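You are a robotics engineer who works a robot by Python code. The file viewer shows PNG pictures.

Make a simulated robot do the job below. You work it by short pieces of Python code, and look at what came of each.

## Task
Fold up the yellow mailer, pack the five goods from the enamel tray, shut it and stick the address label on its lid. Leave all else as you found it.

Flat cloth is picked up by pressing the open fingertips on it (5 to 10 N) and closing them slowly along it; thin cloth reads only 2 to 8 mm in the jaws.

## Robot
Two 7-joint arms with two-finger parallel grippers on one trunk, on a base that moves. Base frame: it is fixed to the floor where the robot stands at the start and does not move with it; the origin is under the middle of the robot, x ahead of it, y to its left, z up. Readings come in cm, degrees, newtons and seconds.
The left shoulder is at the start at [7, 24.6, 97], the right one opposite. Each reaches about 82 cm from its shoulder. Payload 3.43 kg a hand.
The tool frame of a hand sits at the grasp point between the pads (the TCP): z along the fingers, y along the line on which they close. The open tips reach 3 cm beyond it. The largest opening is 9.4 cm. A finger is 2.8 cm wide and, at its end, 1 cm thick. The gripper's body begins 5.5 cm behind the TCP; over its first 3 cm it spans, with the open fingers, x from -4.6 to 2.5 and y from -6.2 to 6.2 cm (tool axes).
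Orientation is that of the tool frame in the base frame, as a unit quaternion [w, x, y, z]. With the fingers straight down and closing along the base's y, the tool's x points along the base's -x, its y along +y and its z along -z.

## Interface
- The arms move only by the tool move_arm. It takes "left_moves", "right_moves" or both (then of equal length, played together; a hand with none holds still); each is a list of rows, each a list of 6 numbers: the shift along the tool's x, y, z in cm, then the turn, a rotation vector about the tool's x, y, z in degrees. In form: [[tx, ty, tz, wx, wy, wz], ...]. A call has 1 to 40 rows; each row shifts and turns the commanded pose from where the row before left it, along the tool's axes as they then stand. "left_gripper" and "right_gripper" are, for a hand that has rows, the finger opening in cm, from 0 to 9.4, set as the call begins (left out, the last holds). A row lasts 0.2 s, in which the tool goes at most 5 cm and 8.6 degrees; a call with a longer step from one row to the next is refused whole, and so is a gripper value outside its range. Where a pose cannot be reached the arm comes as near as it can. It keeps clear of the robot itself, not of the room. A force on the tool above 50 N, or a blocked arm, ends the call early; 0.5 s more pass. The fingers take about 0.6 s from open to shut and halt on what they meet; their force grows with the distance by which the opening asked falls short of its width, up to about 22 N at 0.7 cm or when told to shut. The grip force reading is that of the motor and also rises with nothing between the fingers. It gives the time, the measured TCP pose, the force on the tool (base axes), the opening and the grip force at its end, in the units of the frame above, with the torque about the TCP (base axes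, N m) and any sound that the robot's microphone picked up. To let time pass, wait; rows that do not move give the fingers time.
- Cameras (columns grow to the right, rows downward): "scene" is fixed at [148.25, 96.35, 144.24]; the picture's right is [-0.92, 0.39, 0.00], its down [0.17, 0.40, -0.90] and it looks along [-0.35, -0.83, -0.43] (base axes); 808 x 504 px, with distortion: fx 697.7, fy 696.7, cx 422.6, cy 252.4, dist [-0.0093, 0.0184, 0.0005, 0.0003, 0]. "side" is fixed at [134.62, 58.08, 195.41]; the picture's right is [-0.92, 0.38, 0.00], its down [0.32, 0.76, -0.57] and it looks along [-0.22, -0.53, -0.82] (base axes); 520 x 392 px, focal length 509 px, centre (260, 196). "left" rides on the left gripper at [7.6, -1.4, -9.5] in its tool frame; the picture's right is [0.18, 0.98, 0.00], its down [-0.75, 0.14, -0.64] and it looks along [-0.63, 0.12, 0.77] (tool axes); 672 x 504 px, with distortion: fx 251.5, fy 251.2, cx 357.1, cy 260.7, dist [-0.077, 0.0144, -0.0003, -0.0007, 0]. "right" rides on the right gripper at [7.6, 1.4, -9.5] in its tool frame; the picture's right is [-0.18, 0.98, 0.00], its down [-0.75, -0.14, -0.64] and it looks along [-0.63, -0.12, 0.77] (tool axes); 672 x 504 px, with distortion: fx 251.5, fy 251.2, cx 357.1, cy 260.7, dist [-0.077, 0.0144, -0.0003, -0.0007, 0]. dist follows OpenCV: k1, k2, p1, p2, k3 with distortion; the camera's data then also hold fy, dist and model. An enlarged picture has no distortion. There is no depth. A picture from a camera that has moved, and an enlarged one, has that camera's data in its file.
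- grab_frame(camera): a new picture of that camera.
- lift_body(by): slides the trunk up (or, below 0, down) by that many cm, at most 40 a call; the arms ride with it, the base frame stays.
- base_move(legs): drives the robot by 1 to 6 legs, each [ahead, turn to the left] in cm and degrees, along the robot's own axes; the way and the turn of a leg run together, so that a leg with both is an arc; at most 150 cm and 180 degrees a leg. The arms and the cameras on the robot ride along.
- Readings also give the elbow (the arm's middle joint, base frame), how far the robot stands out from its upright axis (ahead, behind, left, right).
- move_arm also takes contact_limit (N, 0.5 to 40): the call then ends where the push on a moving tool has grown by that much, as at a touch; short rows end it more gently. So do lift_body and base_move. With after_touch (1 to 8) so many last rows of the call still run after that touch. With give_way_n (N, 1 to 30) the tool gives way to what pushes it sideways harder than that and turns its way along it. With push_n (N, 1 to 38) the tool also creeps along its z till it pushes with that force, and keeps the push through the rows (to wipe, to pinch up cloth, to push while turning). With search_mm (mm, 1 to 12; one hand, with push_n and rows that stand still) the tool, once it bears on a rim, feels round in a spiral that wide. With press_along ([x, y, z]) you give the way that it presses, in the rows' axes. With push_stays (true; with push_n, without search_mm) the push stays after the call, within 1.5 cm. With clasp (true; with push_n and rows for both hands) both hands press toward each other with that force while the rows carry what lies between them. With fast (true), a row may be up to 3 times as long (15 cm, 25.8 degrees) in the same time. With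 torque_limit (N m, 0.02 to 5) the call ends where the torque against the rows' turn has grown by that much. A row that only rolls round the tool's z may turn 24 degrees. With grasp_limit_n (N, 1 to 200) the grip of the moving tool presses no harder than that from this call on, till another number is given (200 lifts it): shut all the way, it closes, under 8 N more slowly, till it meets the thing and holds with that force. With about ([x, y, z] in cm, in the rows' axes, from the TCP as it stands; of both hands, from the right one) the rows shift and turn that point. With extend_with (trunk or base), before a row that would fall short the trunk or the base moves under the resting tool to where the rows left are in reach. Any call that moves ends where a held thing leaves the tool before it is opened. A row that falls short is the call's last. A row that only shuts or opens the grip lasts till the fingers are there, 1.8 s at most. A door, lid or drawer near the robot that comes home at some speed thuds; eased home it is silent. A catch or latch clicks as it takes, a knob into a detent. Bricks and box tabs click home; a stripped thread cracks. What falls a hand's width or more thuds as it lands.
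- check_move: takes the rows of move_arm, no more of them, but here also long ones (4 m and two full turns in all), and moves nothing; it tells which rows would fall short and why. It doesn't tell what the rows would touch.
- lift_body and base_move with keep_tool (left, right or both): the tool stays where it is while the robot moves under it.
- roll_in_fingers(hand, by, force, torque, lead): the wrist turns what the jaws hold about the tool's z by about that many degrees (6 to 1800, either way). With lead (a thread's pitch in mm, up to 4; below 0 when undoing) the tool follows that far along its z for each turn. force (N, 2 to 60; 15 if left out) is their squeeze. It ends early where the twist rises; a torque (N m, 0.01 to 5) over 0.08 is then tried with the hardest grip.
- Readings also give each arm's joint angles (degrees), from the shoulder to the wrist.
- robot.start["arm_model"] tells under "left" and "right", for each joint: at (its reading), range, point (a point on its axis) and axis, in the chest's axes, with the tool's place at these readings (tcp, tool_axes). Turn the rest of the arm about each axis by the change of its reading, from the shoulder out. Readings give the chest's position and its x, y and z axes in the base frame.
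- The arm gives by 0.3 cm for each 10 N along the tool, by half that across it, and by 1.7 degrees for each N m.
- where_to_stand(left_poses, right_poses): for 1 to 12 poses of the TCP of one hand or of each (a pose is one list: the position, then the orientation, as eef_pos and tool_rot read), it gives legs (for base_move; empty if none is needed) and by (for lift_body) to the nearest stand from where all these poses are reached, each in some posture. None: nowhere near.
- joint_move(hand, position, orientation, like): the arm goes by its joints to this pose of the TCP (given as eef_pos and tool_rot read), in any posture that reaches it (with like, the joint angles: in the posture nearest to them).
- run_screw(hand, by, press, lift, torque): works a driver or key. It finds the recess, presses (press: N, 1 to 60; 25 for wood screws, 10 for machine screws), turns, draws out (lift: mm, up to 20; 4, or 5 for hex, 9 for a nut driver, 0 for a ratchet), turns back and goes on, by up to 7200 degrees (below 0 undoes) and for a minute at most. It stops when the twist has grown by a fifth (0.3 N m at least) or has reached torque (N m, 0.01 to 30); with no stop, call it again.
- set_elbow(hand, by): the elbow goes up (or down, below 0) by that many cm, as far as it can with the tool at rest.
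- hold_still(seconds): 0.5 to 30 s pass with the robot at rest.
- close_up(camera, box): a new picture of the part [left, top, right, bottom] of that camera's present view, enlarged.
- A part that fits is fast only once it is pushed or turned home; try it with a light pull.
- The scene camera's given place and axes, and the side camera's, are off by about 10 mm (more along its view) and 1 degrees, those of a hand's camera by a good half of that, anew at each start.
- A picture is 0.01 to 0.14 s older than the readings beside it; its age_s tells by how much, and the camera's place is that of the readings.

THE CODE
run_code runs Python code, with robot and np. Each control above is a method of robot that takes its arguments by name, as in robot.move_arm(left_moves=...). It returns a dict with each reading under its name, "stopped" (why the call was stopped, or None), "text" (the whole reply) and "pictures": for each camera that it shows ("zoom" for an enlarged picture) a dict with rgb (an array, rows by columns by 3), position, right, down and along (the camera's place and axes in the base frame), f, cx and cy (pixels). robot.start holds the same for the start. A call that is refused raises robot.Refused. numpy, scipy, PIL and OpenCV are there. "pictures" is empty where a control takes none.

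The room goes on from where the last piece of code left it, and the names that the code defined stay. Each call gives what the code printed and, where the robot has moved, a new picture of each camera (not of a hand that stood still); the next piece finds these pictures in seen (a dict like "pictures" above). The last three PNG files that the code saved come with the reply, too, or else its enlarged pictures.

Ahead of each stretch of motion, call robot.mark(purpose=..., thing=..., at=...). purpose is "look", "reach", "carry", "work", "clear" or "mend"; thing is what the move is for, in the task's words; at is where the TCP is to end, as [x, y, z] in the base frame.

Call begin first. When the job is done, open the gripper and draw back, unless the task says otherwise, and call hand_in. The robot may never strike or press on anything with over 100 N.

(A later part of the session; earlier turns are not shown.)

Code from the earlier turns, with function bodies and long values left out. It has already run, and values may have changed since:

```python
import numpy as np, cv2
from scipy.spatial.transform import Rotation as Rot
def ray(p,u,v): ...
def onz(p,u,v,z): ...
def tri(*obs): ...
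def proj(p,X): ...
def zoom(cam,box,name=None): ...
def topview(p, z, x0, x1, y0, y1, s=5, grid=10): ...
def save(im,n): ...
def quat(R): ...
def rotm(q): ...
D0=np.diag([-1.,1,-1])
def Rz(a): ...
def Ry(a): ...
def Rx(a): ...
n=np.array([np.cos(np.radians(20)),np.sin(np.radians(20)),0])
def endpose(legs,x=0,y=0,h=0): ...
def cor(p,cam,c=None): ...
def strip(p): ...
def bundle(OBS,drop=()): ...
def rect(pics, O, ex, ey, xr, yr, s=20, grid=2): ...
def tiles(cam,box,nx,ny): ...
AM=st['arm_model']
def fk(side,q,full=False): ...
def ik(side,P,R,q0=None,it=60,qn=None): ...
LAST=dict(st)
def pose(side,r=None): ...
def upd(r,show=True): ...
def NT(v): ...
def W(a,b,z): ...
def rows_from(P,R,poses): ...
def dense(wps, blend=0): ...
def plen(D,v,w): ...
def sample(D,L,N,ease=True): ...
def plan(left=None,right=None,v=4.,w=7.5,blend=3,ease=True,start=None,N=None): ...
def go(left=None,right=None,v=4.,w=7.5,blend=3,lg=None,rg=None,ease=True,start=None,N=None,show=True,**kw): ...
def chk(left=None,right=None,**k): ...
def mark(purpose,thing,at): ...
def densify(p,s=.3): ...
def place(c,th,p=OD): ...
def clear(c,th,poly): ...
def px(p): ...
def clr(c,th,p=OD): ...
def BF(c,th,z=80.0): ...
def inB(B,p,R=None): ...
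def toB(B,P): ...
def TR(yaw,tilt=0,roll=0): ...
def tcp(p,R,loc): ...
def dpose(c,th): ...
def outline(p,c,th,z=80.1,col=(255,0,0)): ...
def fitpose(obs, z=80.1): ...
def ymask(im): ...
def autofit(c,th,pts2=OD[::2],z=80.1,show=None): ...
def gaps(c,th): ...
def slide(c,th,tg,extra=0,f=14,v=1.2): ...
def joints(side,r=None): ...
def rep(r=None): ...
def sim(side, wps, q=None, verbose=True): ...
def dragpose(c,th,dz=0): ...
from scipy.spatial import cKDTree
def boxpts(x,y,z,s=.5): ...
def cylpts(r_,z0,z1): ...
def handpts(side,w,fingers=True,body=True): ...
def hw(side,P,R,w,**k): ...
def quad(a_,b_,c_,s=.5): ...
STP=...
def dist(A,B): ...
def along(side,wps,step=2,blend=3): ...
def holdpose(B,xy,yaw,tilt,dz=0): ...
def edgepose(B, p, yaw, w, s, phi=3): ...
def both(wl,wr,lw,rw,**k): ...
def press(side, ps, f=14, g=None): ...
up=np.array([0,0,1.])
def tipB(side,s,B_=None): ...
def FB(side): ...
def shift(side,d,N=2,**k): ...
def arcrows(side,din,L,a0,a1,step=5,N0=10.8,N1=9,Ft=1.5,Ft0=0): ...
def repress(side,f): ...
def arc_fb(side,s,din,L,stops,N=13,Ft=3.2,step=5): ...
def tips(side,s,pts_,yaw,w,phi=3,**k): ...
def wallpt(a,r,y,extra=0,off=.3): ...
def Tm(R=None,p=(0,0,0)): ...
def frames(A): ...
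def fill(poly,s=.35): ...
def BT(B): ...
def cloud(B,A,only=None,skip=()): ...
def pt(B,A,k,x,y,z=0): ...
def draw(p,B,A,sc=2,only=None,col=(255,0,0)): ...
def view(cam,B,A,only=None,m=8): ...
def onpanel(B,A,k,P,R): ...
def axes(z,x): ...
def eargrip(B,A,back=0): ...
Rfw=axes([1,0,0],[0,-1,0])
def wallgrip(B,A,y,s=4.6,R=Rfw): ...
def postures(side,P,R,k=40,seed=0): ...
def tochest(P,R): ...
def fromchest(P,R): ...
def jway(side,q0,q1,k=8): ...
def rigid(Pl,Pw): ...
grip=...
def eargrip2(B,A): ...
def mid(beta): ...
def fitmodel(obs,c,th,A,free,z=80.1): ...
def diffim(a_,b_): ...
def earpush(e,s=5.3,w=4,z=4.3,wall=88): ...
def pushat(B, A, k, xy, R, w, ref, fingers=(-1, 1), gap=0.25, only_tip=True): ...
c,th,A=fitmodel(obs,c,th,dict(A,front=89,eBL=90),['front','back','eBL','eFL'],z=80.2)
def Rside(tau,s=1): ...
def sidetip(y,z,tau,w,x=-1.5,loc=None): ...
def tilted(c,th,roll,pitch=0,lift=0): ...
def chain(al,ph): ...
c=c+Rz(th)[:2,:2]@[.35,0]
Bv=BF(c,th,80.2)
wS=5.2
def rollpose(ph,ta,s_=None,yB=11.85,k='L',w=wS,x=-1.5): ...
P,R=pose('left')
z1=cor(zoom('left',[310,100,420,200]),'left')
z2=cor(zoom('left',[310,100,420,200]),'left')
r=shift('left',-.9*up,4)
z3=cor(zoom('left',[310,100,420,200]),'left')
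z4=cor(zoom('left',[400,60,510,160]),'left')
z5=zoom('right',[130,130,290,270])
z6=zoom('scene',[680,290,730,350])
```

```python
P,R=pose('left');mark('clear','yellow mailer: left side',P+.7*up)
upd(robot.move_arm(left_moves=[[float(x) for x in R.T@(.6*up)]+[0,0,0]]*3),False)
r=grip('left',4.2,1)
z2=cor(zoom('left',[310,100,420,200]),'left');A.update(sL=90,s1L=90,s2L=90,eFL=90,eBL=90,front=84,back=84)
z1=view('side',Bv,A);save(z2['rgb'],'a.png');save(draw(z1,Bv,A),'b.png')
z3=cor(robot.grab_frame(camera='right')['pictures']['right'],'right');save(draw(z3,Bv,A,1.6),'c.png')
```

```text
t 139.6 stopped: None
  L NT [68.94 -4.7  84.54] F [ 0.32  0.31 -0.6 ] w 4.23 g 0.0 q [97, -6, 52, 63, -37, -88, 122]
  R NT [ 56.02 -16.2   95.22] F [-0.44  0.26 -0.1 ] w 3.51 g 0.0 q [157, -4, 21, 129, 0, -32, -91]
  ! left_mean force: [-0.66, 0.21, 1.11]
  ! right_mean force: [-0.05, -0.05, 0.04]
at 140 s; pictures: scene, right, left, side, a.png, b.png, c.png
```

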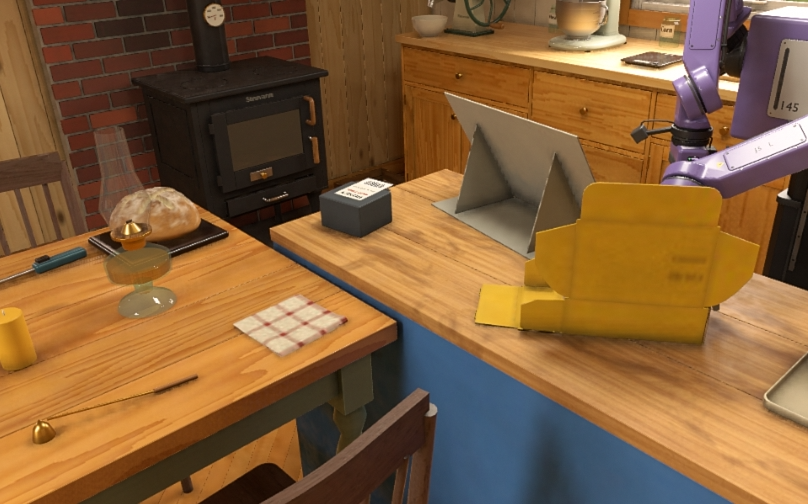

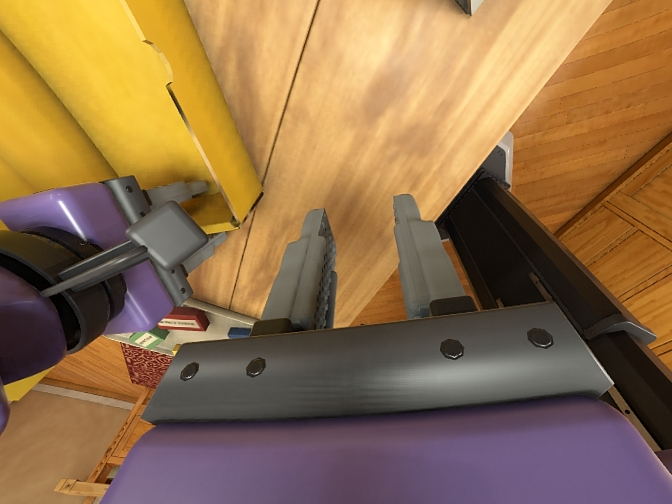

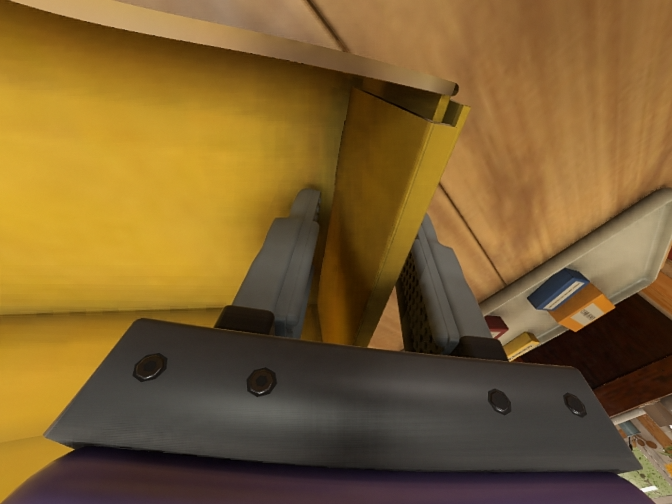

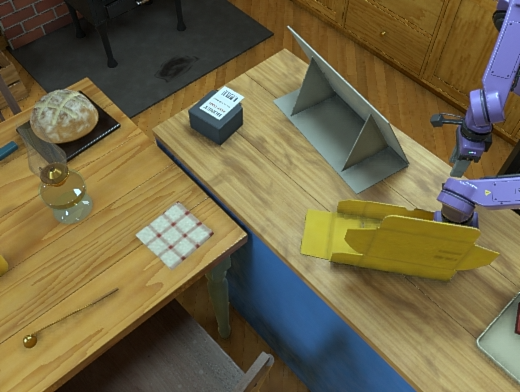

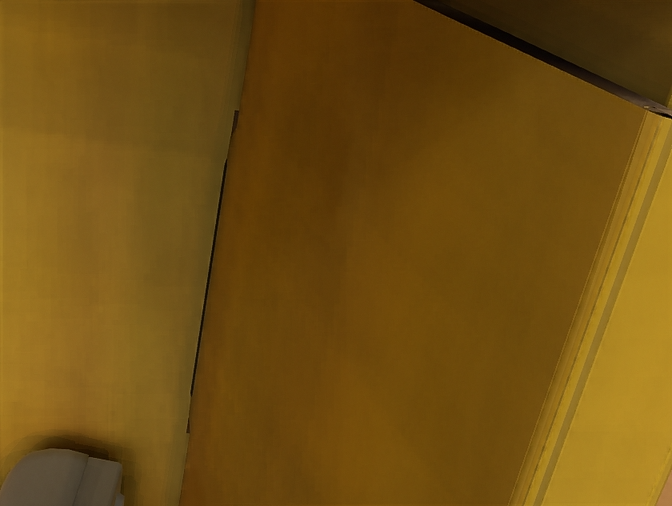

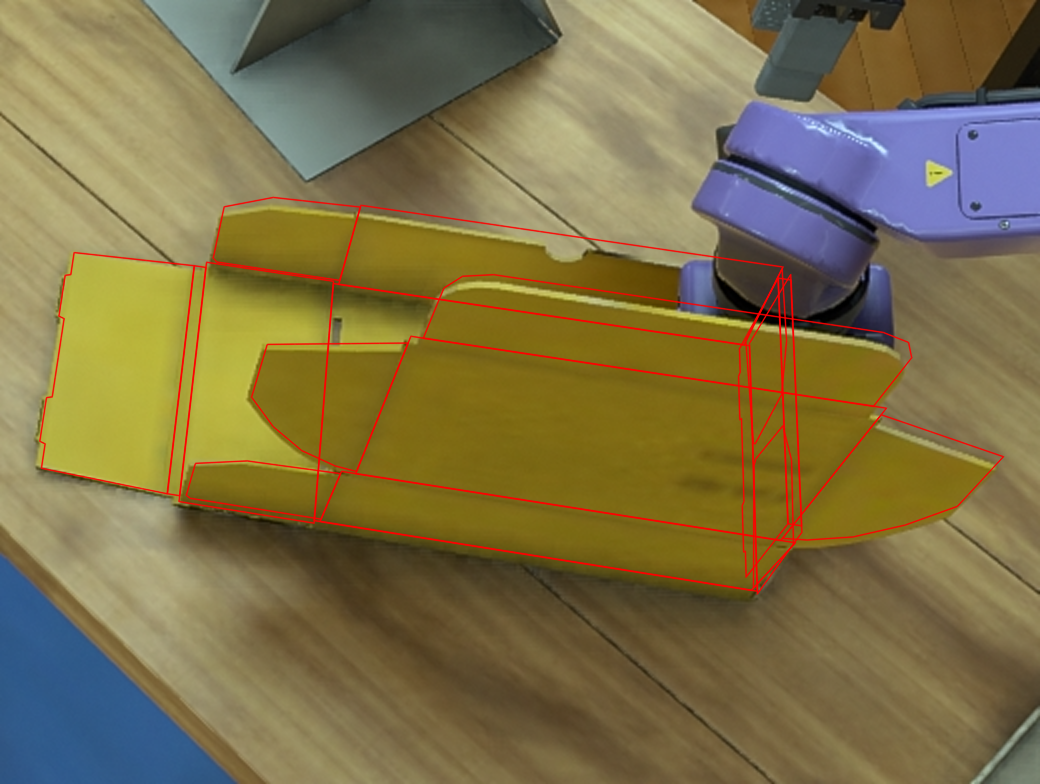

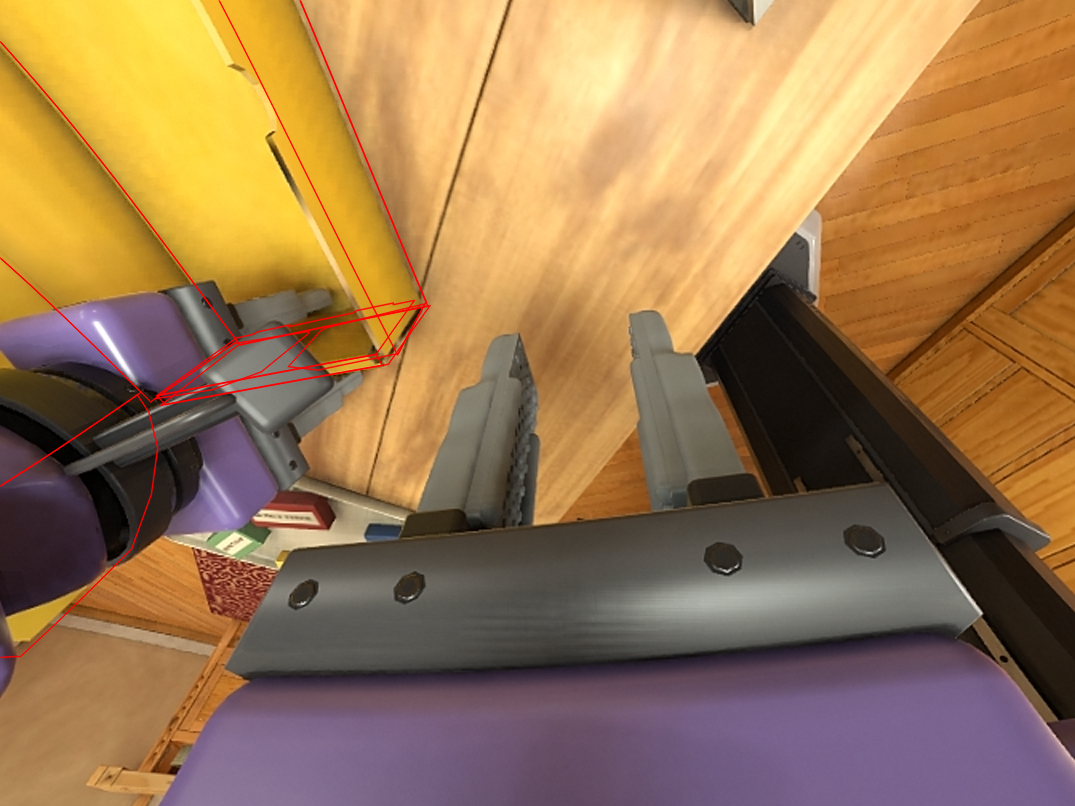

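```python
c=c+Rz(th)[:2,:2]@[.25,0];th+=.4;B=BF(c,th,80.25);Bv=BF(c,th,80.2);A.update(front=87,back=85)
B00=(np.zeros(3),np.eye(3))
def keyR(tau_e=45,tau_s=42):
    Re=TR(0,0,tau_e);K=[]
    for k,sx in(('eBR',1),('eFR',-1)):
        for e in(0,45,90,135):K.append((pushat(B00,dict(A,**{k:e}),k,(sx*4.3,-4.9),Re,.6,(0,1.2,3)),.6))
    K.append(((tcp([8.9,-21,4],Re,[0,1.2,3]),Re),.6))
    Rs=TR(0,0,tau_s);K.append(((tcp([-1.5,-28.5,.9],Rs,[0,-1.2,3]),Rs),.6))
    for al_ in(35,65,90):
        R_=TR(0,0,tau_s-al_/6);K.append((pushat(B00,dict(A,sR=al_,s1R=11,s2R=11),'s2R',(-1.5,-3.7),R_,.6,(0,1.2,3)),.6))
    for ta in(0,-14):
        R_=TR(0,0,ta);K.append(((tcp([-1,-10,1],R_,[0,2.3,3]),R_),4.6))
    return K
K=keyR();HP=[hw('right',*p,w)[::7] for p,w in K];WR=np.array([p[0]-19*p[1][:,2] for p,w in K])
shR=W(25.5,-28,116.9);shL=W(25.6,21.2,116.9)
foot=cloud(B00,A);foot=foot[foot[:,2]<4][::5,:2];tall=cloud(B00,A)[::9]
res=[]
for th_ in range(-80,1,10):
  for nc in range(54,86,3):
    for tc in range(-10,4,2):
        cl=clr((nc,tc),th_,foot)
        if cl<1.2 or place(np.array([nc,tc]),th_,foot[np.abs(foot[:,1])<12])[:,0].min()<47:continue
        O,Rb=BF((nc,tc),th_,80.25);w_=WR@Rb.T+O;d_=np.linalg.norm(w_-shR,axis=1)
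        sc=min(dist(h@Rb.T+O,STP) for h in HP)
        if sc<1.5:continue
        dl=np.linalg.norm(O+Rb@[-1,11,23]-shL);df=np.linalg.norm(O+Rb@[-7.8,4.5,23]-shL)
        res.append((th_,nc,tc,round(cl,1),round(sc,1),round(d_.min()),round((w_@n).min()),round(dl),round(df)))
print('th n t foot stand minreach min_n Lside Lfront')
res.sort(key=lambda r:-min(r[4]*2+20,r[5]))
for r_ in res[:28]:print(r_)
```

```text
th n t foot stand minreach min_n Lside Lfront
(-80, 84, 2, np.float64(3.6), 13.1, 33, 42, 72, 64)
(-80, 84, 0, np.float64(5.5), 11.1, 32, 42, 73, 64)
(-80, 81, 2, np.float64(3.1), 13.4, 31, 39, 69, 61)
(-80, 84, -4, np.float64(9.5), 7.3, 31, 42, 74, 65)
(-80, 84, -2, np.float64(7.5), 9.2, 31, 42, 73, 65)
(-70, 84, 2, np.float64(3.0), 8.5, 31, 44, 71, 62)
(-80, 81, 0, np.float64(5.0), 11.4, 30, 39, 70, 61)
(-80, 84, -6, np.float64(11.5), 5.3, 30, 42, 74, 66)
(-70, 84, 0, np.float64(4.9), 6.5, 30, 44, 72, 63)
(-80, 78, 2, np.float64(2.5), 13.6, 29, 36, 67, 58)
(-80, 81, -2, np.float64(7.0), 9.4, 29, 39, 70, 62)
(-70, 81, 2, np.float64(2.0), 8.6, 29, 41, 68, 59)
(-70, 84, -2, np.float64(6.8), 4.5, 29, 44, 72, 63)
(0, 84, 0, np.float64(2.1), 4.4, 53, 75, 60, 55)
(-80, 78, 0, np.float64(4.5), 11.7, 28, 36, 67, 59)
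(-80, 81, -6, np.float64(10.9), 5.4, 28, 39, 72, 63)
(-80, 81, -4, np.float64(9.0), 7.4, 28, 39, 71, 62)
(-70, 81, 0, np.float64(3.9), 6.7, 28, 41, 69, 60)
(-60, 84, 2, np.float64(2.1), 3.9, 30, 47, 70, 61)
(-80, 75, 2, np.float64(2.1), 14.1, 27, 33, 64, 55)
(-80, 78, -2, np.float64(6.5), 9.7, 27, 36, 68, 59)
(-80, 81, -8, np.float64(10.0), 3.5, 27, 39, 72, 64)
(-70, 78, 0, np.float64(2.8), 7.5, 27, 38, 66, 57)
(-70, 81, -2, np.float64(5.8), 4.8, 27, 41, 69, 60)
(-80, 84, -8, np.float64(10.5), 3.3, 29, 42, 75, 66)
(-80, 72, 2, np.float64(2.1), 15.0, 26, 30, 61, 52)
(-80, 75, 0, np.float64(4.1), 12.2, 26, 33, 64, 56)
(-80, 78, -6, np.float64(10.4), 5.8, 26, 36, 69, 60)
at 140 s; pictures: none, as the robot has not moved
```

```python
cN,thN=np.array([78.5,-1.5]),-70.;BN=BF(cN,thN,80.25)
RfwL=axes([1,0,0],[0,1,0])
def wallgripL(B,A,y,s=4.3): return onpanel(B,A,'front',[-s,y,-.12],RfwL)
P,R=pose('left');A88=dict(A,front=88)
wl=[(P+7*up,R),wallgripL(B,A88,4.5,11),wallgripL(B,A88,4.5)]
carry=[wallgripL(BF(c_,t_,81),A88,4.5) for c_,t_ in(((76.5,-8),25),((77,-3.5),0),((78,-2.5),-35),(cN,thN))]
sim('left',wl+carry)
KN=[inB(BN,*p) for p,w in K]
P,R=pose('right');via=[(W(52,-22,96),Rz(20)@TR(40,0)),(W(52,-20,93),Rz(20)@TR(-40,0,20))]
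o=sim('right',via+[KN[8]]+KN[:8]+KN[9:])
r=robot.check_move(right_moves=rows_from(P,R,via+[KN[8]]+KN[:8]+KN[9:11]));print(r['text'])
```

```text
sim l [105, -3, 55, 68, -31, -94, 124] err 0.0 elbow [ 54.  17. 123.] wrist [ 71.  -8. 110.]
  sim l [94, -6, 74, 68, -55, -91, 47] err 0.0 elbow [ 54.  15. 118.] wrist [ 67. -15. 110.]
  sim l [86, -8, 70, 63, -62, -85, 44] err 0.0 elbow [ 54.  15. 114.] wrist [ 67. -14. 104.]
  sim l [89, 7, 71, 79, -65, -84, 32] err 0.0 elbow [ 55.  22. 115.] wrist [ 67.  -7. 104.]
  sim l [88, 21, 73, 87, -69, -84, 2] err 0.0 elbow [ 53.  29. 115.] wrist [ 69.   1. 104.]
  sim l [83, 25, 79, 79, -69, -87, -44] err 0.0 elbow [ 53.  31. 113.] wrist [ 74.   6. 104.]
  sim l [79, 18, 86, 58, -67, -91, -92] err 0.0 elbow [ 53.  27. 111.] wrist [ 80.   8. 104.]
  sim r [167, -14, 10, 140, 34, -32, -42] err 0.0 elbow [ 34. -20. 144.] wrist [ 52. -22. 115.]
  sim r [158, 17, 9, 142, 62, 5, -24] err 7.4 elbow [ 39. -36. 142.] wrist [ 51. -25. 112.]
  sim r [107, 48, 32, 138, -13, 64, 3] err 7.1 elbow [ 46. -48. 121.] wrist [ 46. -23.  99.]
  sim r [107, 43, 37, 130, -4, 57, 3] err 0.0 elbow [ 47. -46. 121.] wrist [ 51. -21.  99.]
  sim r [104, 35, 41, 129, -2, 64, 4] err 0.0 elbow [ 50. -43. 121.] wrist [ 50. -17.  99.]
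  sim r [103, 28, 46, 121, 5, 62, 3] err 0.0 elbow [ 52. -40. 121.] wrist [ 53. -14. 100.]
  sim r [102, 27, 47, 116, 9, 57, 2] err 0.0 elbow [ 52. -39. 121.] wrist [ 56. -13. 100.]
  sim r [98, 7, 52, 122, 4, 83, 7] err 0.0 elbow [ 54. -29. 119.] wrist [45. -4. 99.]
  sim r [100, 14, 49, 125, 2, 78, 7] err 0.0 elbow [ 54. -33. 120.] wrist [47. -8. 99.]
  sim r [100, 18, 50, 119, 6, 69, 4] err 0.0 elbow [ 54. -35. 120.] wrist [ 52.  -8. 100.]
  sim r [99, 16, 51, 113, 10, 65, 2] err 0.0 elbow [ 54. -34. 120.] wrist [54. -7. 99.]
  sim r [100, 19, 37, 142, -14, 90, 12] err 0.0 elbow [ 53. -36. 120.] wrist [ 38. -15.  98.]
  sim r [109, 26, 50, 136, 17, 72, 0] err 0.0 elbow [ 52. -39. 124.] wrist [ 46. -12. 105.]
  sim r [113, 26, 56, 127, 40, 65, -14] err 0.0 elbow [ 51. -38. 126.] wrist [ 52.  -9. 109.]
  sim r [112, 22, 59, 114, 54, 62, -27] err 0.0 elbow [ 52. -37. 126.] wrist [ 58.  -7. 111.]
  sim r [98, 12, 58, 88, 81, 71, -59] err 0.0 elbow [ 54. -31. 119.] wrist [ 67.  -5. 103.]
  sim r [95, 4, 58, 71, 91, 87, -78] err 0.0 elbow [ 54. -28. 118.] wrist [ 72.  -3. 103.]
right hand would fall short: row 2, 3 (row 2: joint 4 at its end (1 is at the shoulder); short by 1.0 cm and 23.0 degrees; another posture of the arm reaches the last pose; with extend_with the robot looks for a place from which the rows are in reach)
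at 140 s; pictures: scene, side
```

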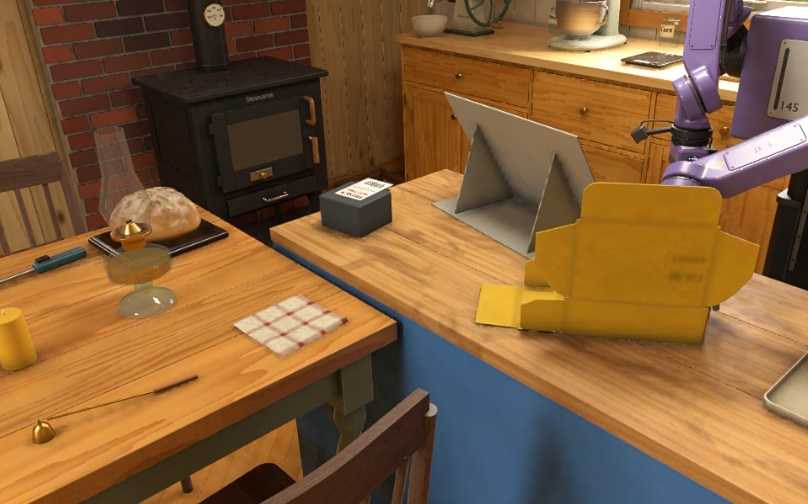

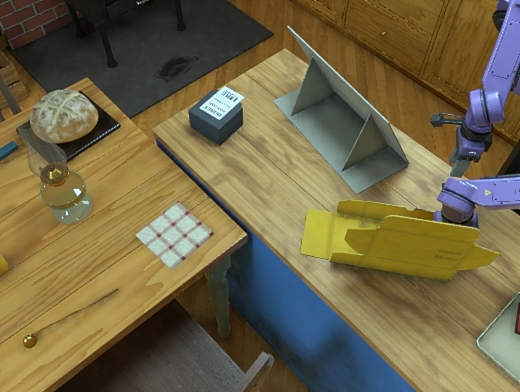

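```python
print(RfwL, Rfw, D0, wS)
ps_=robot.grab_frame(camera='scene')['pictures']['scene'];pd_=robot.grab_frame(camera='side')['pictures']['side']
save(ps_['rgb'],'a.png');save(cv2.resize(pd_['rgb'],None,fx=2,fy=2),'b.png')
rep()
```

```text
[[0. 0. 1.]
 [1. 0. 0.]
 [0. 1. 0.]] [[ 0.  0.  1.]
 [-1.  0.  0.]
 [ 0. -1.  0.]] [[-1.  0.  0.]
 [ 0.  1.  0.]
 [ 0.  0. -1.]] 5.2
t 139.6 stopped: None
  L NT [68.94 -4.7  84.54] F [ 0.32  0.31 -0.6 ] w 4.23 g 0.0 q [97, -6, 52, 63, -37, -88, 122]
  R NT [ 56.02 -16.2   95.22] F [-0.44  0.26 -0.1 ] w 3.51 g 0.0 q [157, -4, 21, 129, 0, -32, -91]
  ! left_mean force: [-0.66, 0.21, 1.11]
  ! right_mean force: [-0.05, -0.05, 0.04]
at 140 s; pictures: a.png, b.png
```

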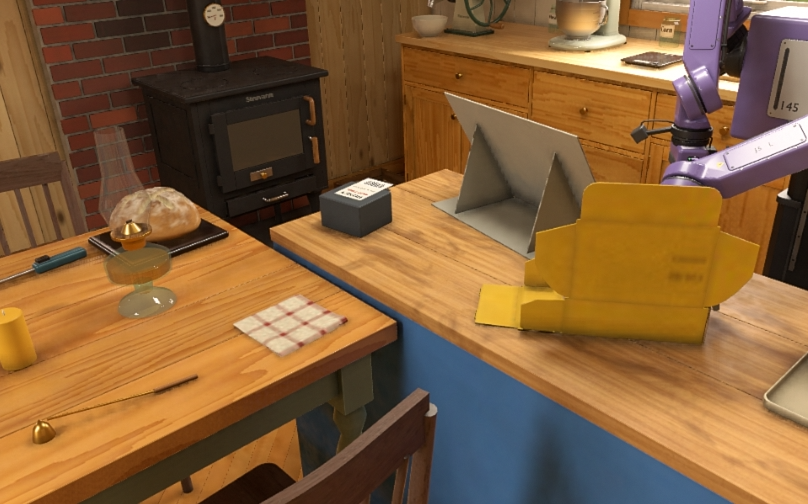

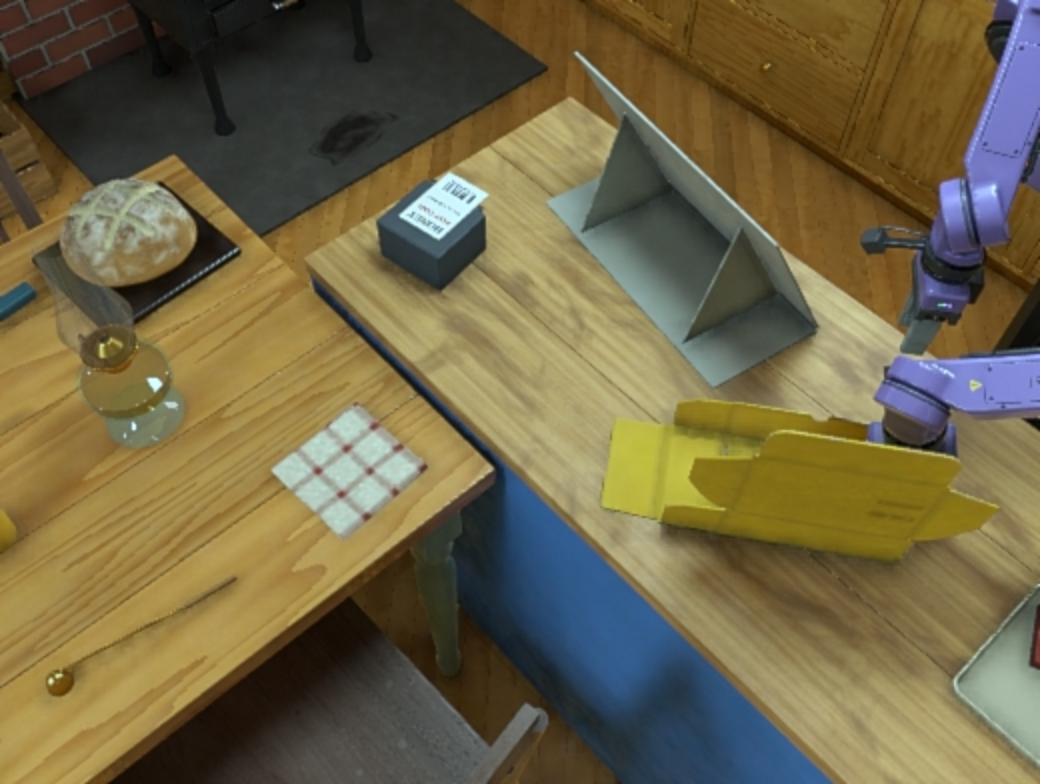

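```python
v1=view('side',Bv,A);v2=view('scene',Bv,A)
print(v1['rgb'].shape,v2['rgb'].shape)
save(draw(v1,Bv,A,sc=2),'a.png');save(draw(v2,Bv,A,sc=1.5),'b.png')
pl=cor(robot.grab_frame(camera='left')['pictures']['left'],'left');pr=cor(robot.grab_frame(camera='right')['pictures']['right'],'right')
save(np.vstack([draw(pl,Bv,A,sc=1.5),draw(pr,Bv,A,sc=1.5)]),'c.png')
```

```text
(392, 520, 3) (507, 808, 3)
at 140 s; pictures: a.png, b.png, c.png
```

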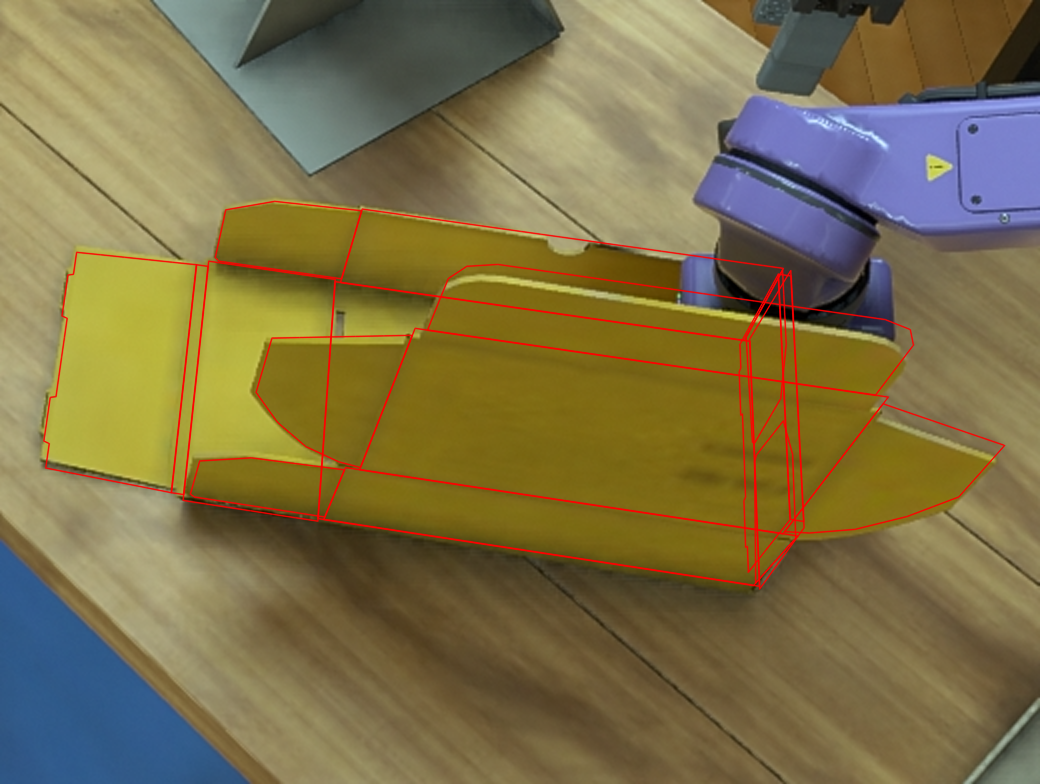

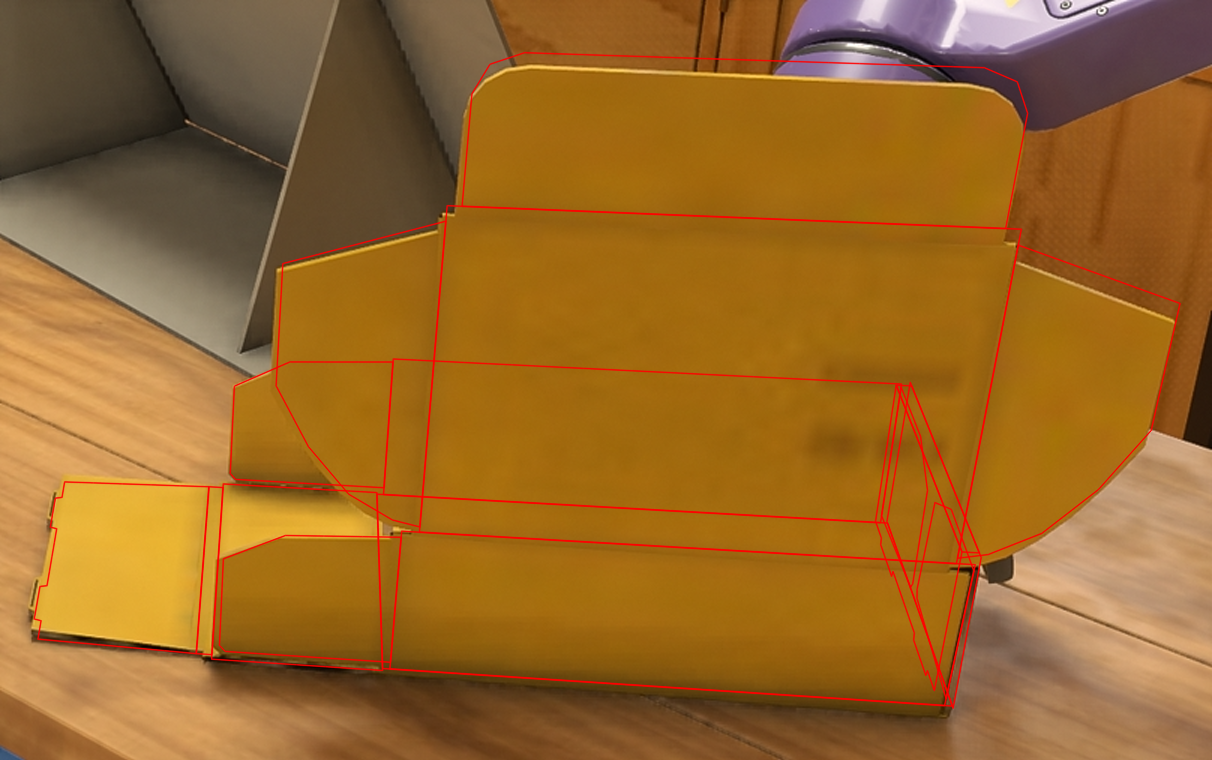

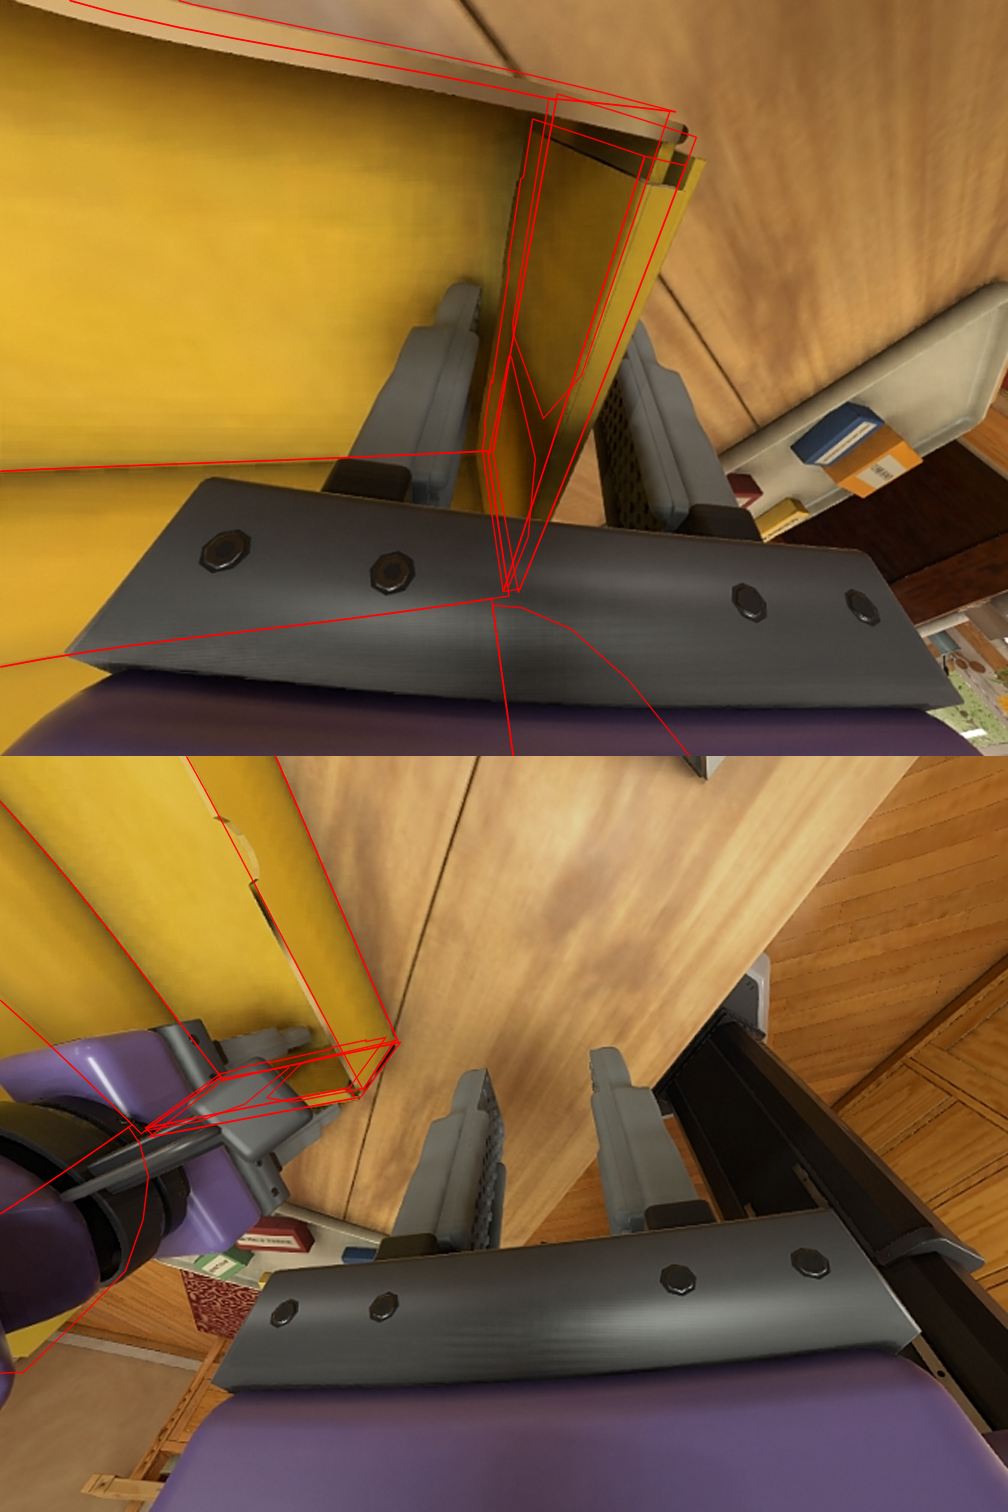

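```python
print('shoulders',joints('left')[0],joints('right')[0],LAST['chest position'])
print('range',AM['right']['range'])
A=dict(A,front=88,back=86,lid=1)
P,R=pose('left');print('L in B',toB(B,P),(B[1].T@R).round(2))
Pg,Rg=wallgripL(B,A,4.5);print('grip',toB(B,Pg),(B[1].T@Rg).round(2))
Rm=Rot.from_matrix(R)*Rot.from_rotvec(Rot.from_matrix(R.T@Rg).as_rotvec()*.12)
wl=[(P+[0,0,6.6],R),(P+[0,0,7.6]+.15*(Pg-P),Rm.as_matrix()),(Pg+[0,0,7.2],Rg),(Pg+[0,0,5.8],Rg),(Pg,Rg)]
qs=sim('left',wl)
cl=cKDTree(cloud(B,A))
print([round(dist(hw('left',p,r_,4.2),cl),1) for p,r_ in along('left',wl,2,2)])
PR,RR=pose('right');print('hand-hand',min(dist(hw('left',p,r_,4.2),hw('right',PR,RR,3.5)) for p,r_ in along('left',wl,2,2)))
cN=np.array([78.5,-1.5]);thN=-70;BN=BF(cN,thN,80.25)
via=[((76.4,-12.9),37.7,.8),((76.5,-7),27,.8),((77,-2.5),0,.8),((78,-2),-35,.8),(cN,thN,.8),(cN,thN,0)]
wc=[wallgripL(BF(c_,t_,80.25+z_),A,4.5) for c_,t_,z_ in via]
qs2=sim('left',wc,qs[-1])
```

```text
shoulders [ 25.49  14.34 116.88] [ 25.42 -21.07 116.88] [18.5, 3.16, 116.87]
range [[-66.0, 170.0], [-23.0, 147.0], [-147.0, 147.0], [2.0, 144.0], [-164.0, 164.0], [-164.0, 164.0], [-172.0, 172.0]]
L in B [-0.88 11.04  4.29] [[-1.    0.01  0.01]
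 [ 0.01  0.97  0.23]
 [-0.01  0.23 -0.97]]
grip [-7.67  4.5   4.29] [[ 0.    1.    0.03]
 [ 1.   -0.   -0.  ]
 [ 0.    0.03 -1.  ]]
  sim l [105, -4, 55, 68, -31, -93, 124] err 0.0 elbow [ 54.  17. 123.] wrist [ 71.  -8. 110.]
  sim l [105, -4, 58, 68, -33, -94, 116] err 0.0 elbow [ 54.  17. 123.] wrist [ 71. -10. 111.]
  sim l [94, -5, 74, 68, -54, -92, 47] err 0.0 elbow [ 54.  16. 118.] wrist [ 67. -14. 111.]
  sim l [93, -6, 73, 67, -56, -91, 47] err 0.0 elbow [ 54.  15. 117.] wrist [ 67. -14. 109.]
  sim l [86, -8, 70, 63, -62, -85, 44] err 0.0 elbow [ 54.  15. 114.] wrist [ 67. -14. 104.]
[0.8, 0.8, 0.9, 1.5, 2.1, 2.2, 2.1, 2.0, 2.0, 1.8, 1.6, 1.5, 1.5, 1.5, 1.5, 1.6, 1.8, 2.2, 1.9, 2.0, 2.1, 1.5]
hand-hand 0.03554663797331429
  sim l [87, -7, 71, 64, -61, -86, 44] err 0.0 elbow [ 54.  15. 114.] wrist [ 67. -14. 104.]
  sim l [89, 8, 70, 80, -65, -84, 34] err 0.0 elbow [ 55.  22. 115.] wrist [ 67.  -7. 104.]
  sim l [88, 23, 73, 89, -69, -84, 1] err 0.0 elbow [ 53.  30. 115.] wrist [ 69.   2. 104.]
  sim l [83, 26, 79, 79, -69, -87, -45] err 0.0 elbow [ 53.  31. 113.] wrist [ 74.   6. 104.]
  sim l [79, 18, 86, 59, -67, -91, -92] err 0.0 elbow [ 53.  27. 111.] wrist [ 80.   8. 104.]
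  sim l [79, 18, 86, 58, -67, -90, -92] err 0.0 elbow [ 53.  27. 111.] wrist [ 80.   8. 104.]
at 140 s; pictures: none, as the robot has not moved
```

```python
PR,RR=pose('right')
wr1=[(W(52.5,-19.5,93.5),TR(20+95)),(W(52,-19.5,91),TR(20+45))]
qr=sim('right',wr1)
a1,ps1=both(wl,wr1,4.2,.6)
Re=BN[1]@TR(0,0,45)
pre=(tcp(inB(BN,[11,-21.5,5.5]),Re,[0,0,3]),Re)
wr2=[(W(53,-20,90.5),TR(20+0)),(W(55,-20,89.5),TR(20-40,0,10)),(W(57.5,-20,88.5),TR(20-65,0,28)),pre]
qr2=sim('right',wr2,qr[-1])
print(NT(pre[0]))
# clearance during the carry
st={'left':(Pg,Rg),'right':wr1[-1]}
a2=plan(left=wc,right=wr2,start=st,v=3.5,w=6.5)
def run_rows(P,R,rows):
    o=[]
    for row in rows:
        P=P+R@row[:3];R=R@Rot.from_rotvec(np.radians(row[3:])).as_matrix();o.append((P,R))
    return o
pl_=run_rows(Pg,Rg,a2['left_moves']);pr_=run_rows(*wr1[-1],a2['right_moves'])
GL=(Rg.T@(B[0]-Pg),Rg.T@B[1])
def heldB(P,R,G=None):
    G=GL if G is None else G
    return (P+R@G[0],R@G[1])
out=[]
for (p1,r1),(p2,r2) in zip(pl_,pr_):
    cl=cloud(heldB(p1,r1),A);h=hw('right',p2,r2,.6);cn=np.array([NT(x) for x in cl[::7]])
    out.append((round(dist(h,cl),1),round(dist(h,hw('left',p1,r1,.7)),1),round(dist(cl,STP),1),round(dist(h,STP),1),round(cn[cn[:,2]<85][:,1].max(),1)))
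print(len(out),out)
```

```text
sim r [159, -8, 16, 137, 11, -25, -75] err 0.0 elbow [ 38. -23. 143.] wrist [ 52. -20. 113.]
  sim r [156, -16, 14, 137, 33, -21, -47] err 0.0 elbow [ 39. -19. 141.] wrist [ 52. -20. 110.]
rows 16 hand-hand 2.9 stand 8.1
  sim r [155, -21, 12, 135, 48, -24, -14] err 0.0 elbow [ 39. -17. 140.] wrist [ 53. -20. 110.]
  sim r [150, -9, 9, 136, 63, -12, -4] err 0.0 elbow [ 42. -23. 140.] wrist [ 53. -23. 108.]
  sim r [134, 36, 20, 140, 27, 39, -1] err 0.0 elbow [ 45. -44. 131.] wrist [ 49. -24. 105.]
  sim r [120, 47, 24, 140, -9, 57, 8] err 0.0 elbow [ 45. -48. 125.] wrist [ 47. -25. 101.]
[ 60.07 -19.92  87.87]
22 [(14.5, 6.8, 7.2, 9.7, np.float64(1.5)), (15.8, 8.4, 7.4, 9.6, np.float64(3.7)), (16.9, 9.9, 7.2, 9.2, np.float64(5.8)), (17.4, 11.0, 6.4, 8.9, np.float64(7.1)), (17.2, 12.4, 4.8, 8.7, np.float64(7.7)), (16.7, 14.1, 3.0, 8.6, np.float64(8.2)), (15.7, 15.4, 2.3, 8.5, np.float64(8.5)), (14.6, 16.9, 3.1, 8.5, np.float64(8.7)), (13.3, 17.9, 3.5, 8.4, np.float64(9.3)), (11.4, 18.8, 3.9, 8.1, np.float64(9.9)), (9.8, 19.9, 3.9, 7.6, np.float64(10.4)), (8.4, 21.0, 3.6, 7.3, np.float64(10.8)), (7.6, 22.2, 3.6, 7.0, np.float64(11.2)), (6.1, 23.2, 3.9, 6.8, np.float64(11.5)), (5.6, 24.1, 4.4, 6.5, np.float64(11.6)), (5.3, 24.8, 5.0, 6.4, np.float64(11.4)), (5.0, 25.3, 5.7, 6.2, np.float64(11.1)), (4.7, 25.9, 6.8, 6.1, np.float64(10.8)), (4.3, 26.2, 8.1, 5.8, np.float64(10.4)), (4.1, 26.2, 9.7, 5.3, np.float64(10.1)), (3.4, 26.2, 11.6, 4.8, np.float64(9.6)), (3.4, 26.0, 12.2, 4.5, np.float64(9.5))]
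at 140 s; pictures: none, as the robot has not moved
```

```python
q0=np.array(LAST['right_joint angles'],float)
for q in postures('right',*pre,k=30): print(np.round(q).astype(int).tolist())
q1=qr2[-1]
for p,r_ in jway('right',q0,q1,8):
    print(NT(p).round(1),'z',NT(r_[:,2]).round(2),'x',NT(r_[:,0]).round(2),'stand %.1f'%dist(hw('right',p,r_,.6),STP))
```

```text
[168, 136, -22, 140, -7, 76, -82]
[135, -14, 5, 140, -28, 61, 80]
[134, -3, 7, 140, -25, 59, 69]
[132, 10, 10, 140, -21, 57, 54]
[130, 22, 13, 140, -17, 56, 40]
[129, 23, 13, 140, -17, 56, 38]
[125, 36, 18, 140, -13, 56, 22]
[125, 38, 18, 140, -12, 56, 20]
[124, 39, 19, 140, -12, 56, 19]
[115, 53, 28, 140, -8, 58, 0]
[115, 53, 29, 140, -8, 58, -1]
[ 56.3 -13.9  93.9] z [ 0.06  0.19 -0.98] x [ 0.3  -0.94 -0.16] stand 8.6
[ 56.9 -12.2  93.1] z [ 0.12  0.33 -0.94] x [-0.05 -0.94 -0.34] stand 9.9
[ 57.7 -11.3  92.5] z [ 0.21  0.44 -0.87] x [-0.4  -0.78 -0.49] stand 11.9
[ 58.7 -11.2  92. ] z [ 0.31  0.5  -0.81] x [-0.69 -0.47 -0.55] stand 11.3
[ 59.6 -12.1  91.4] z [ 0.42  0.5  -0.75] x [-0.85 -0.07 -0.52] stand 10.5
[ 60.4 -13.9  90.5] z [ 0.52  0.46 -0.72] x [-0.85  0.36 -0.39] stand 8.6
[ 60.6 -16.6  89.4] z [ 0.61  0.37 -0.7 ] x [-0.67  0.72 -0.2 ] stand 7.0
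[ 60.1 -19.9  87.9] z [ 0.66  0.24 -0.71] x [-0.34  0.94  0.  ] stand 4.5
at 140 s; pictures: none, as the robot has not moved
```

```python
JW=jway('right',q0,q1,8)
wr1=[(W(52.5,-18.5,92.5),JW[0][1]),(W(53,-18,91.5),JW[1][1])]
qr=sim('right',wr1)
a1,ps1=both(wl,wr1,4.2,.6)
pre=(tcp(inB(BN,[10.3,-20.5,5.2]),Re,[0,0,3]),Re)
wr2=[(W(55,-16,91),JW[3][1]),(W(58,-16.5,90),JW[5][1]),pre]
qr2=sim('right',wr2,qr[-1])
via=[((76.4,-12.9),37.7,.8),((76.5,-6.5),29,.8),((77,-2.2),2,.8),((78,-2),-35,.8),(cN,thN,.8),(cN,thN,0)]
wc=[wallgripL(BF(c_,t_,80.25+z_),A,4.5) for c_,t_,z_ in via]
st={'left':(Pg,Rg),'right':wr1[-1]}
a2=plan(left=wc,right=wr2,start=st,v=3.5,w=6.5)
pl_=run_rows(Pg,Rg,a2['left_moves']);pr_=run_rows(*wr1[-1],a2['right_moves'])
out=[]
for (p1,r1),(p2,r2) in zip(pl_,pr_):
    cl=cloud(heldB(p1,r1),A);h=hw('right',p2,r2,.6);cn=np.array([NT(x) for x in cl[::7]])
    out.append([round(float(v),1) for v in (dist(h,cl),dist(h,hw('left',p1,r1,.7)),dist(cl,STP),dist(h,STP),cn[cn[:,2]<85][:,1].max())])
print(len(out),out)
```

```text
sim r [155, 5, 14, 140, 1, -13, -92] err 0.0 elbow [ 40. -30. 142.] wrist [ 51. -22. 111.]
  sim r [150, 16, 11, 141, 5, -3, -89] err 0.0 elbow [ 42. -35. 140.] wrist [ 51. -24. 109.]
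rows 16 hand-hand 2.8 stand 7.8
  sim r [139, 39, 15, 142, 13, 16, -78] err 0.6 elbow [ 43. -45. 133.] wrist [ 49. -26. 106.]
  sim r [117, 61, 32, 142, 7, 39, -57] err 0.5 elbow [ 40. -52. 122.] wrist [ 48. -25. 104.]
  sim r [96, 62, 49, 138, -5, 62, -17] err 0.0 elbow [ 41. -52. 116.] wrist [ 48. -24. 101.]
25 [[11.6, 7.0, 7.2, 9.3, 1.4], [12.9, 8.1, 7.7, 9.0, 3.5], [13.9, 9.1, 8.0, 8.7, 5.6], [14.6, 9.9, 7.8, 8.6, 7.3], [14.7, 10.7, 6.6, 8.5, 8.0], [14.5, 11.6, 5.1, 8.5, 8.5], [13.9, 12.6, 3.4, 8.5, 8.8], [13.1, 13.5, 2.8, 8.6, 9.2], [11.9, 14.5, 3.4, 8.6, 9.2], [10.7, 15.2, 3.7, 8.5, 9.3], [9.3, 15.7, 3.9, 8.3, 9.8], [7.8, 16.2, 4.2, 7.9, 10.2], [6.3, 16.9, 3.9, 7.6, 10.6], [4.8, 17.6, 3.7, 7.4, 10.9], [3.6, 18.4, 3.7, 7.2, 11.2], [3.3, 19.4, 4.0, 7.0, 11.5], [3.2, 20.2, 4.3, 6.9, 11.6], [3.6, 20.9, 4.8, 6.7, 11.5], [4.9, 21.6, 5.4, 6.5, 11.2], [4.7, 22.1, 6.2, 6.3, 11.0], [4.4, 22.7, 7.3, 5.9, 10.7], [3.8, 23.3, 8.5, 5.6, 10.3], [2.6, 24.0, 10.0, 5.3, 10.0], [1.9, 24.7, 11.7, 5.1, 9.6], [2.1, 24.9, 12.2, 5.0, 9.5]]
at 140 s; pictures: none, as the robot has not moved
```

```python
mark('reach','mailer front wall',Pg)
P,R=pose('left')
upd(robot.lift_body(by=4))
wl=[(P+[0,0,6.8],R),(P+[0,0,7.7]+.15*(Pg-P),Rm.as_matrix()),(Pg+[0,0,7.2],Rg),(Pg+[0,0,5.8],Rg),(Pg+[0,0,1.5],Rg)]
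wr1=[(W(52.5,-18.5,95),JW[0][1]),(W(53,-18,92.5),JW[1][1])]
a1,ps1=both(wl,wr1,4.2,.6)
cl=cKDTree(cloud(B,A));m_=min(dist(hw('left',p,r_,4.2),cl) for p,r_ in ps1['left']);print(m_)
hh=min(dist(hw('left',*a_,4.2),hw('right',*b_,3.5)) for a_,b_ in zip(ps1['left'],ps1['right']));print(hh)
if m_>.6 and hh>1.2:
    go(left=wl,right=wr1,rg=.6)
    print(toB(B,pose('left')[0]))
```

```text
t 140.8 stopped: None
  L NT [69.04 -4.66 88.63] F [-0.5  -0.78 -0.6 ] w 4.23 g 0.0 q [97, -6, 52, 63, -36, -88, 122]
  R NT [ 56.03 -16.15  99.13] F [-0.05  0.44  0.3 ] w 3.51 g 0.1 q [157, -4, 21, 129, 0, -32, -91]
rows 15 hand-hand 2.3 stand 9.4
0.8989327809413644
2.307175571932707
t 144.4 stopped: None
  L NT [ 67.55 -14.16  86.15] F [-1.55 -1.03  0.9 ] w 4.23 g 0.1 q [85, -10, 67, 60, -62, -82, 42]
  R NT [ 52.94 -18.11  92.41] F [ 0.42  0.27 -0.6 ] w 0.65 g 0.1 q [143, 15, 12, 140, 0, 2, -89]
[-7.75  4.4   5.9 ]
at 144 s; pictures: scene, right, left, side
```

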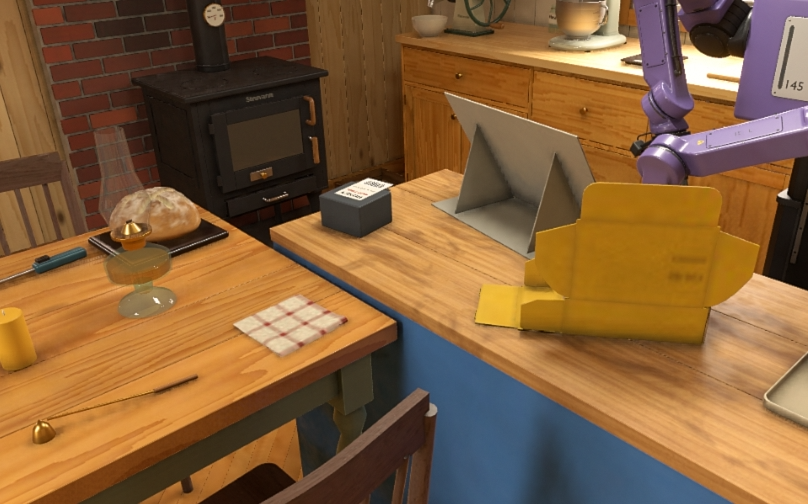

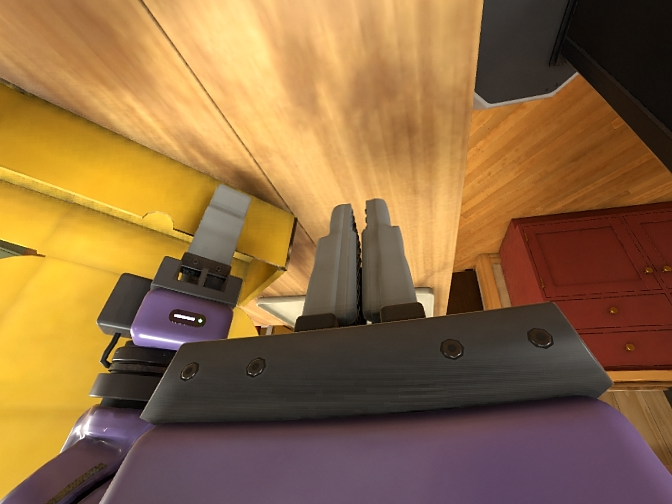

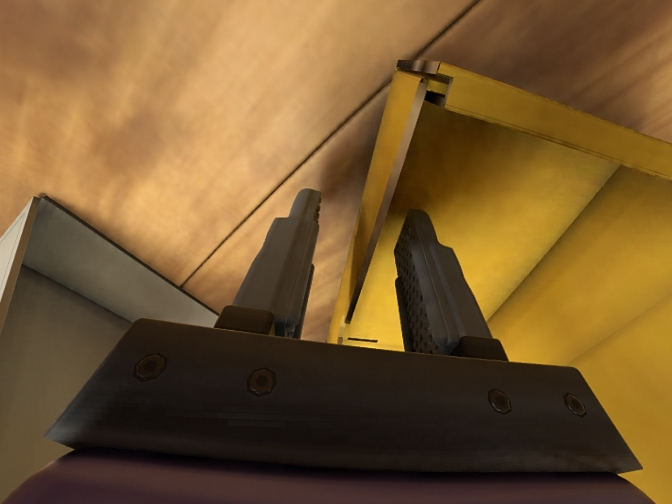

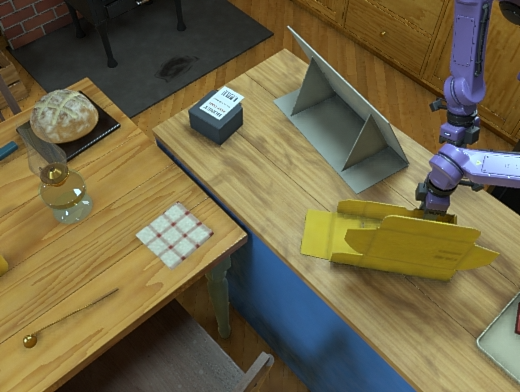

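```python
pl=cor(seen['left'],'left');pr=cor(seen['right'],'right')
save(np.vstack([draw(pl,Bv,A,sc=1.5),draw(pr,Bv,A,sc=1.5)]),'c.png')
print(LAST['chest position'])
```

```text
[18.61, 3.19, 120.85]
at 144 s; pictures: c.png
```

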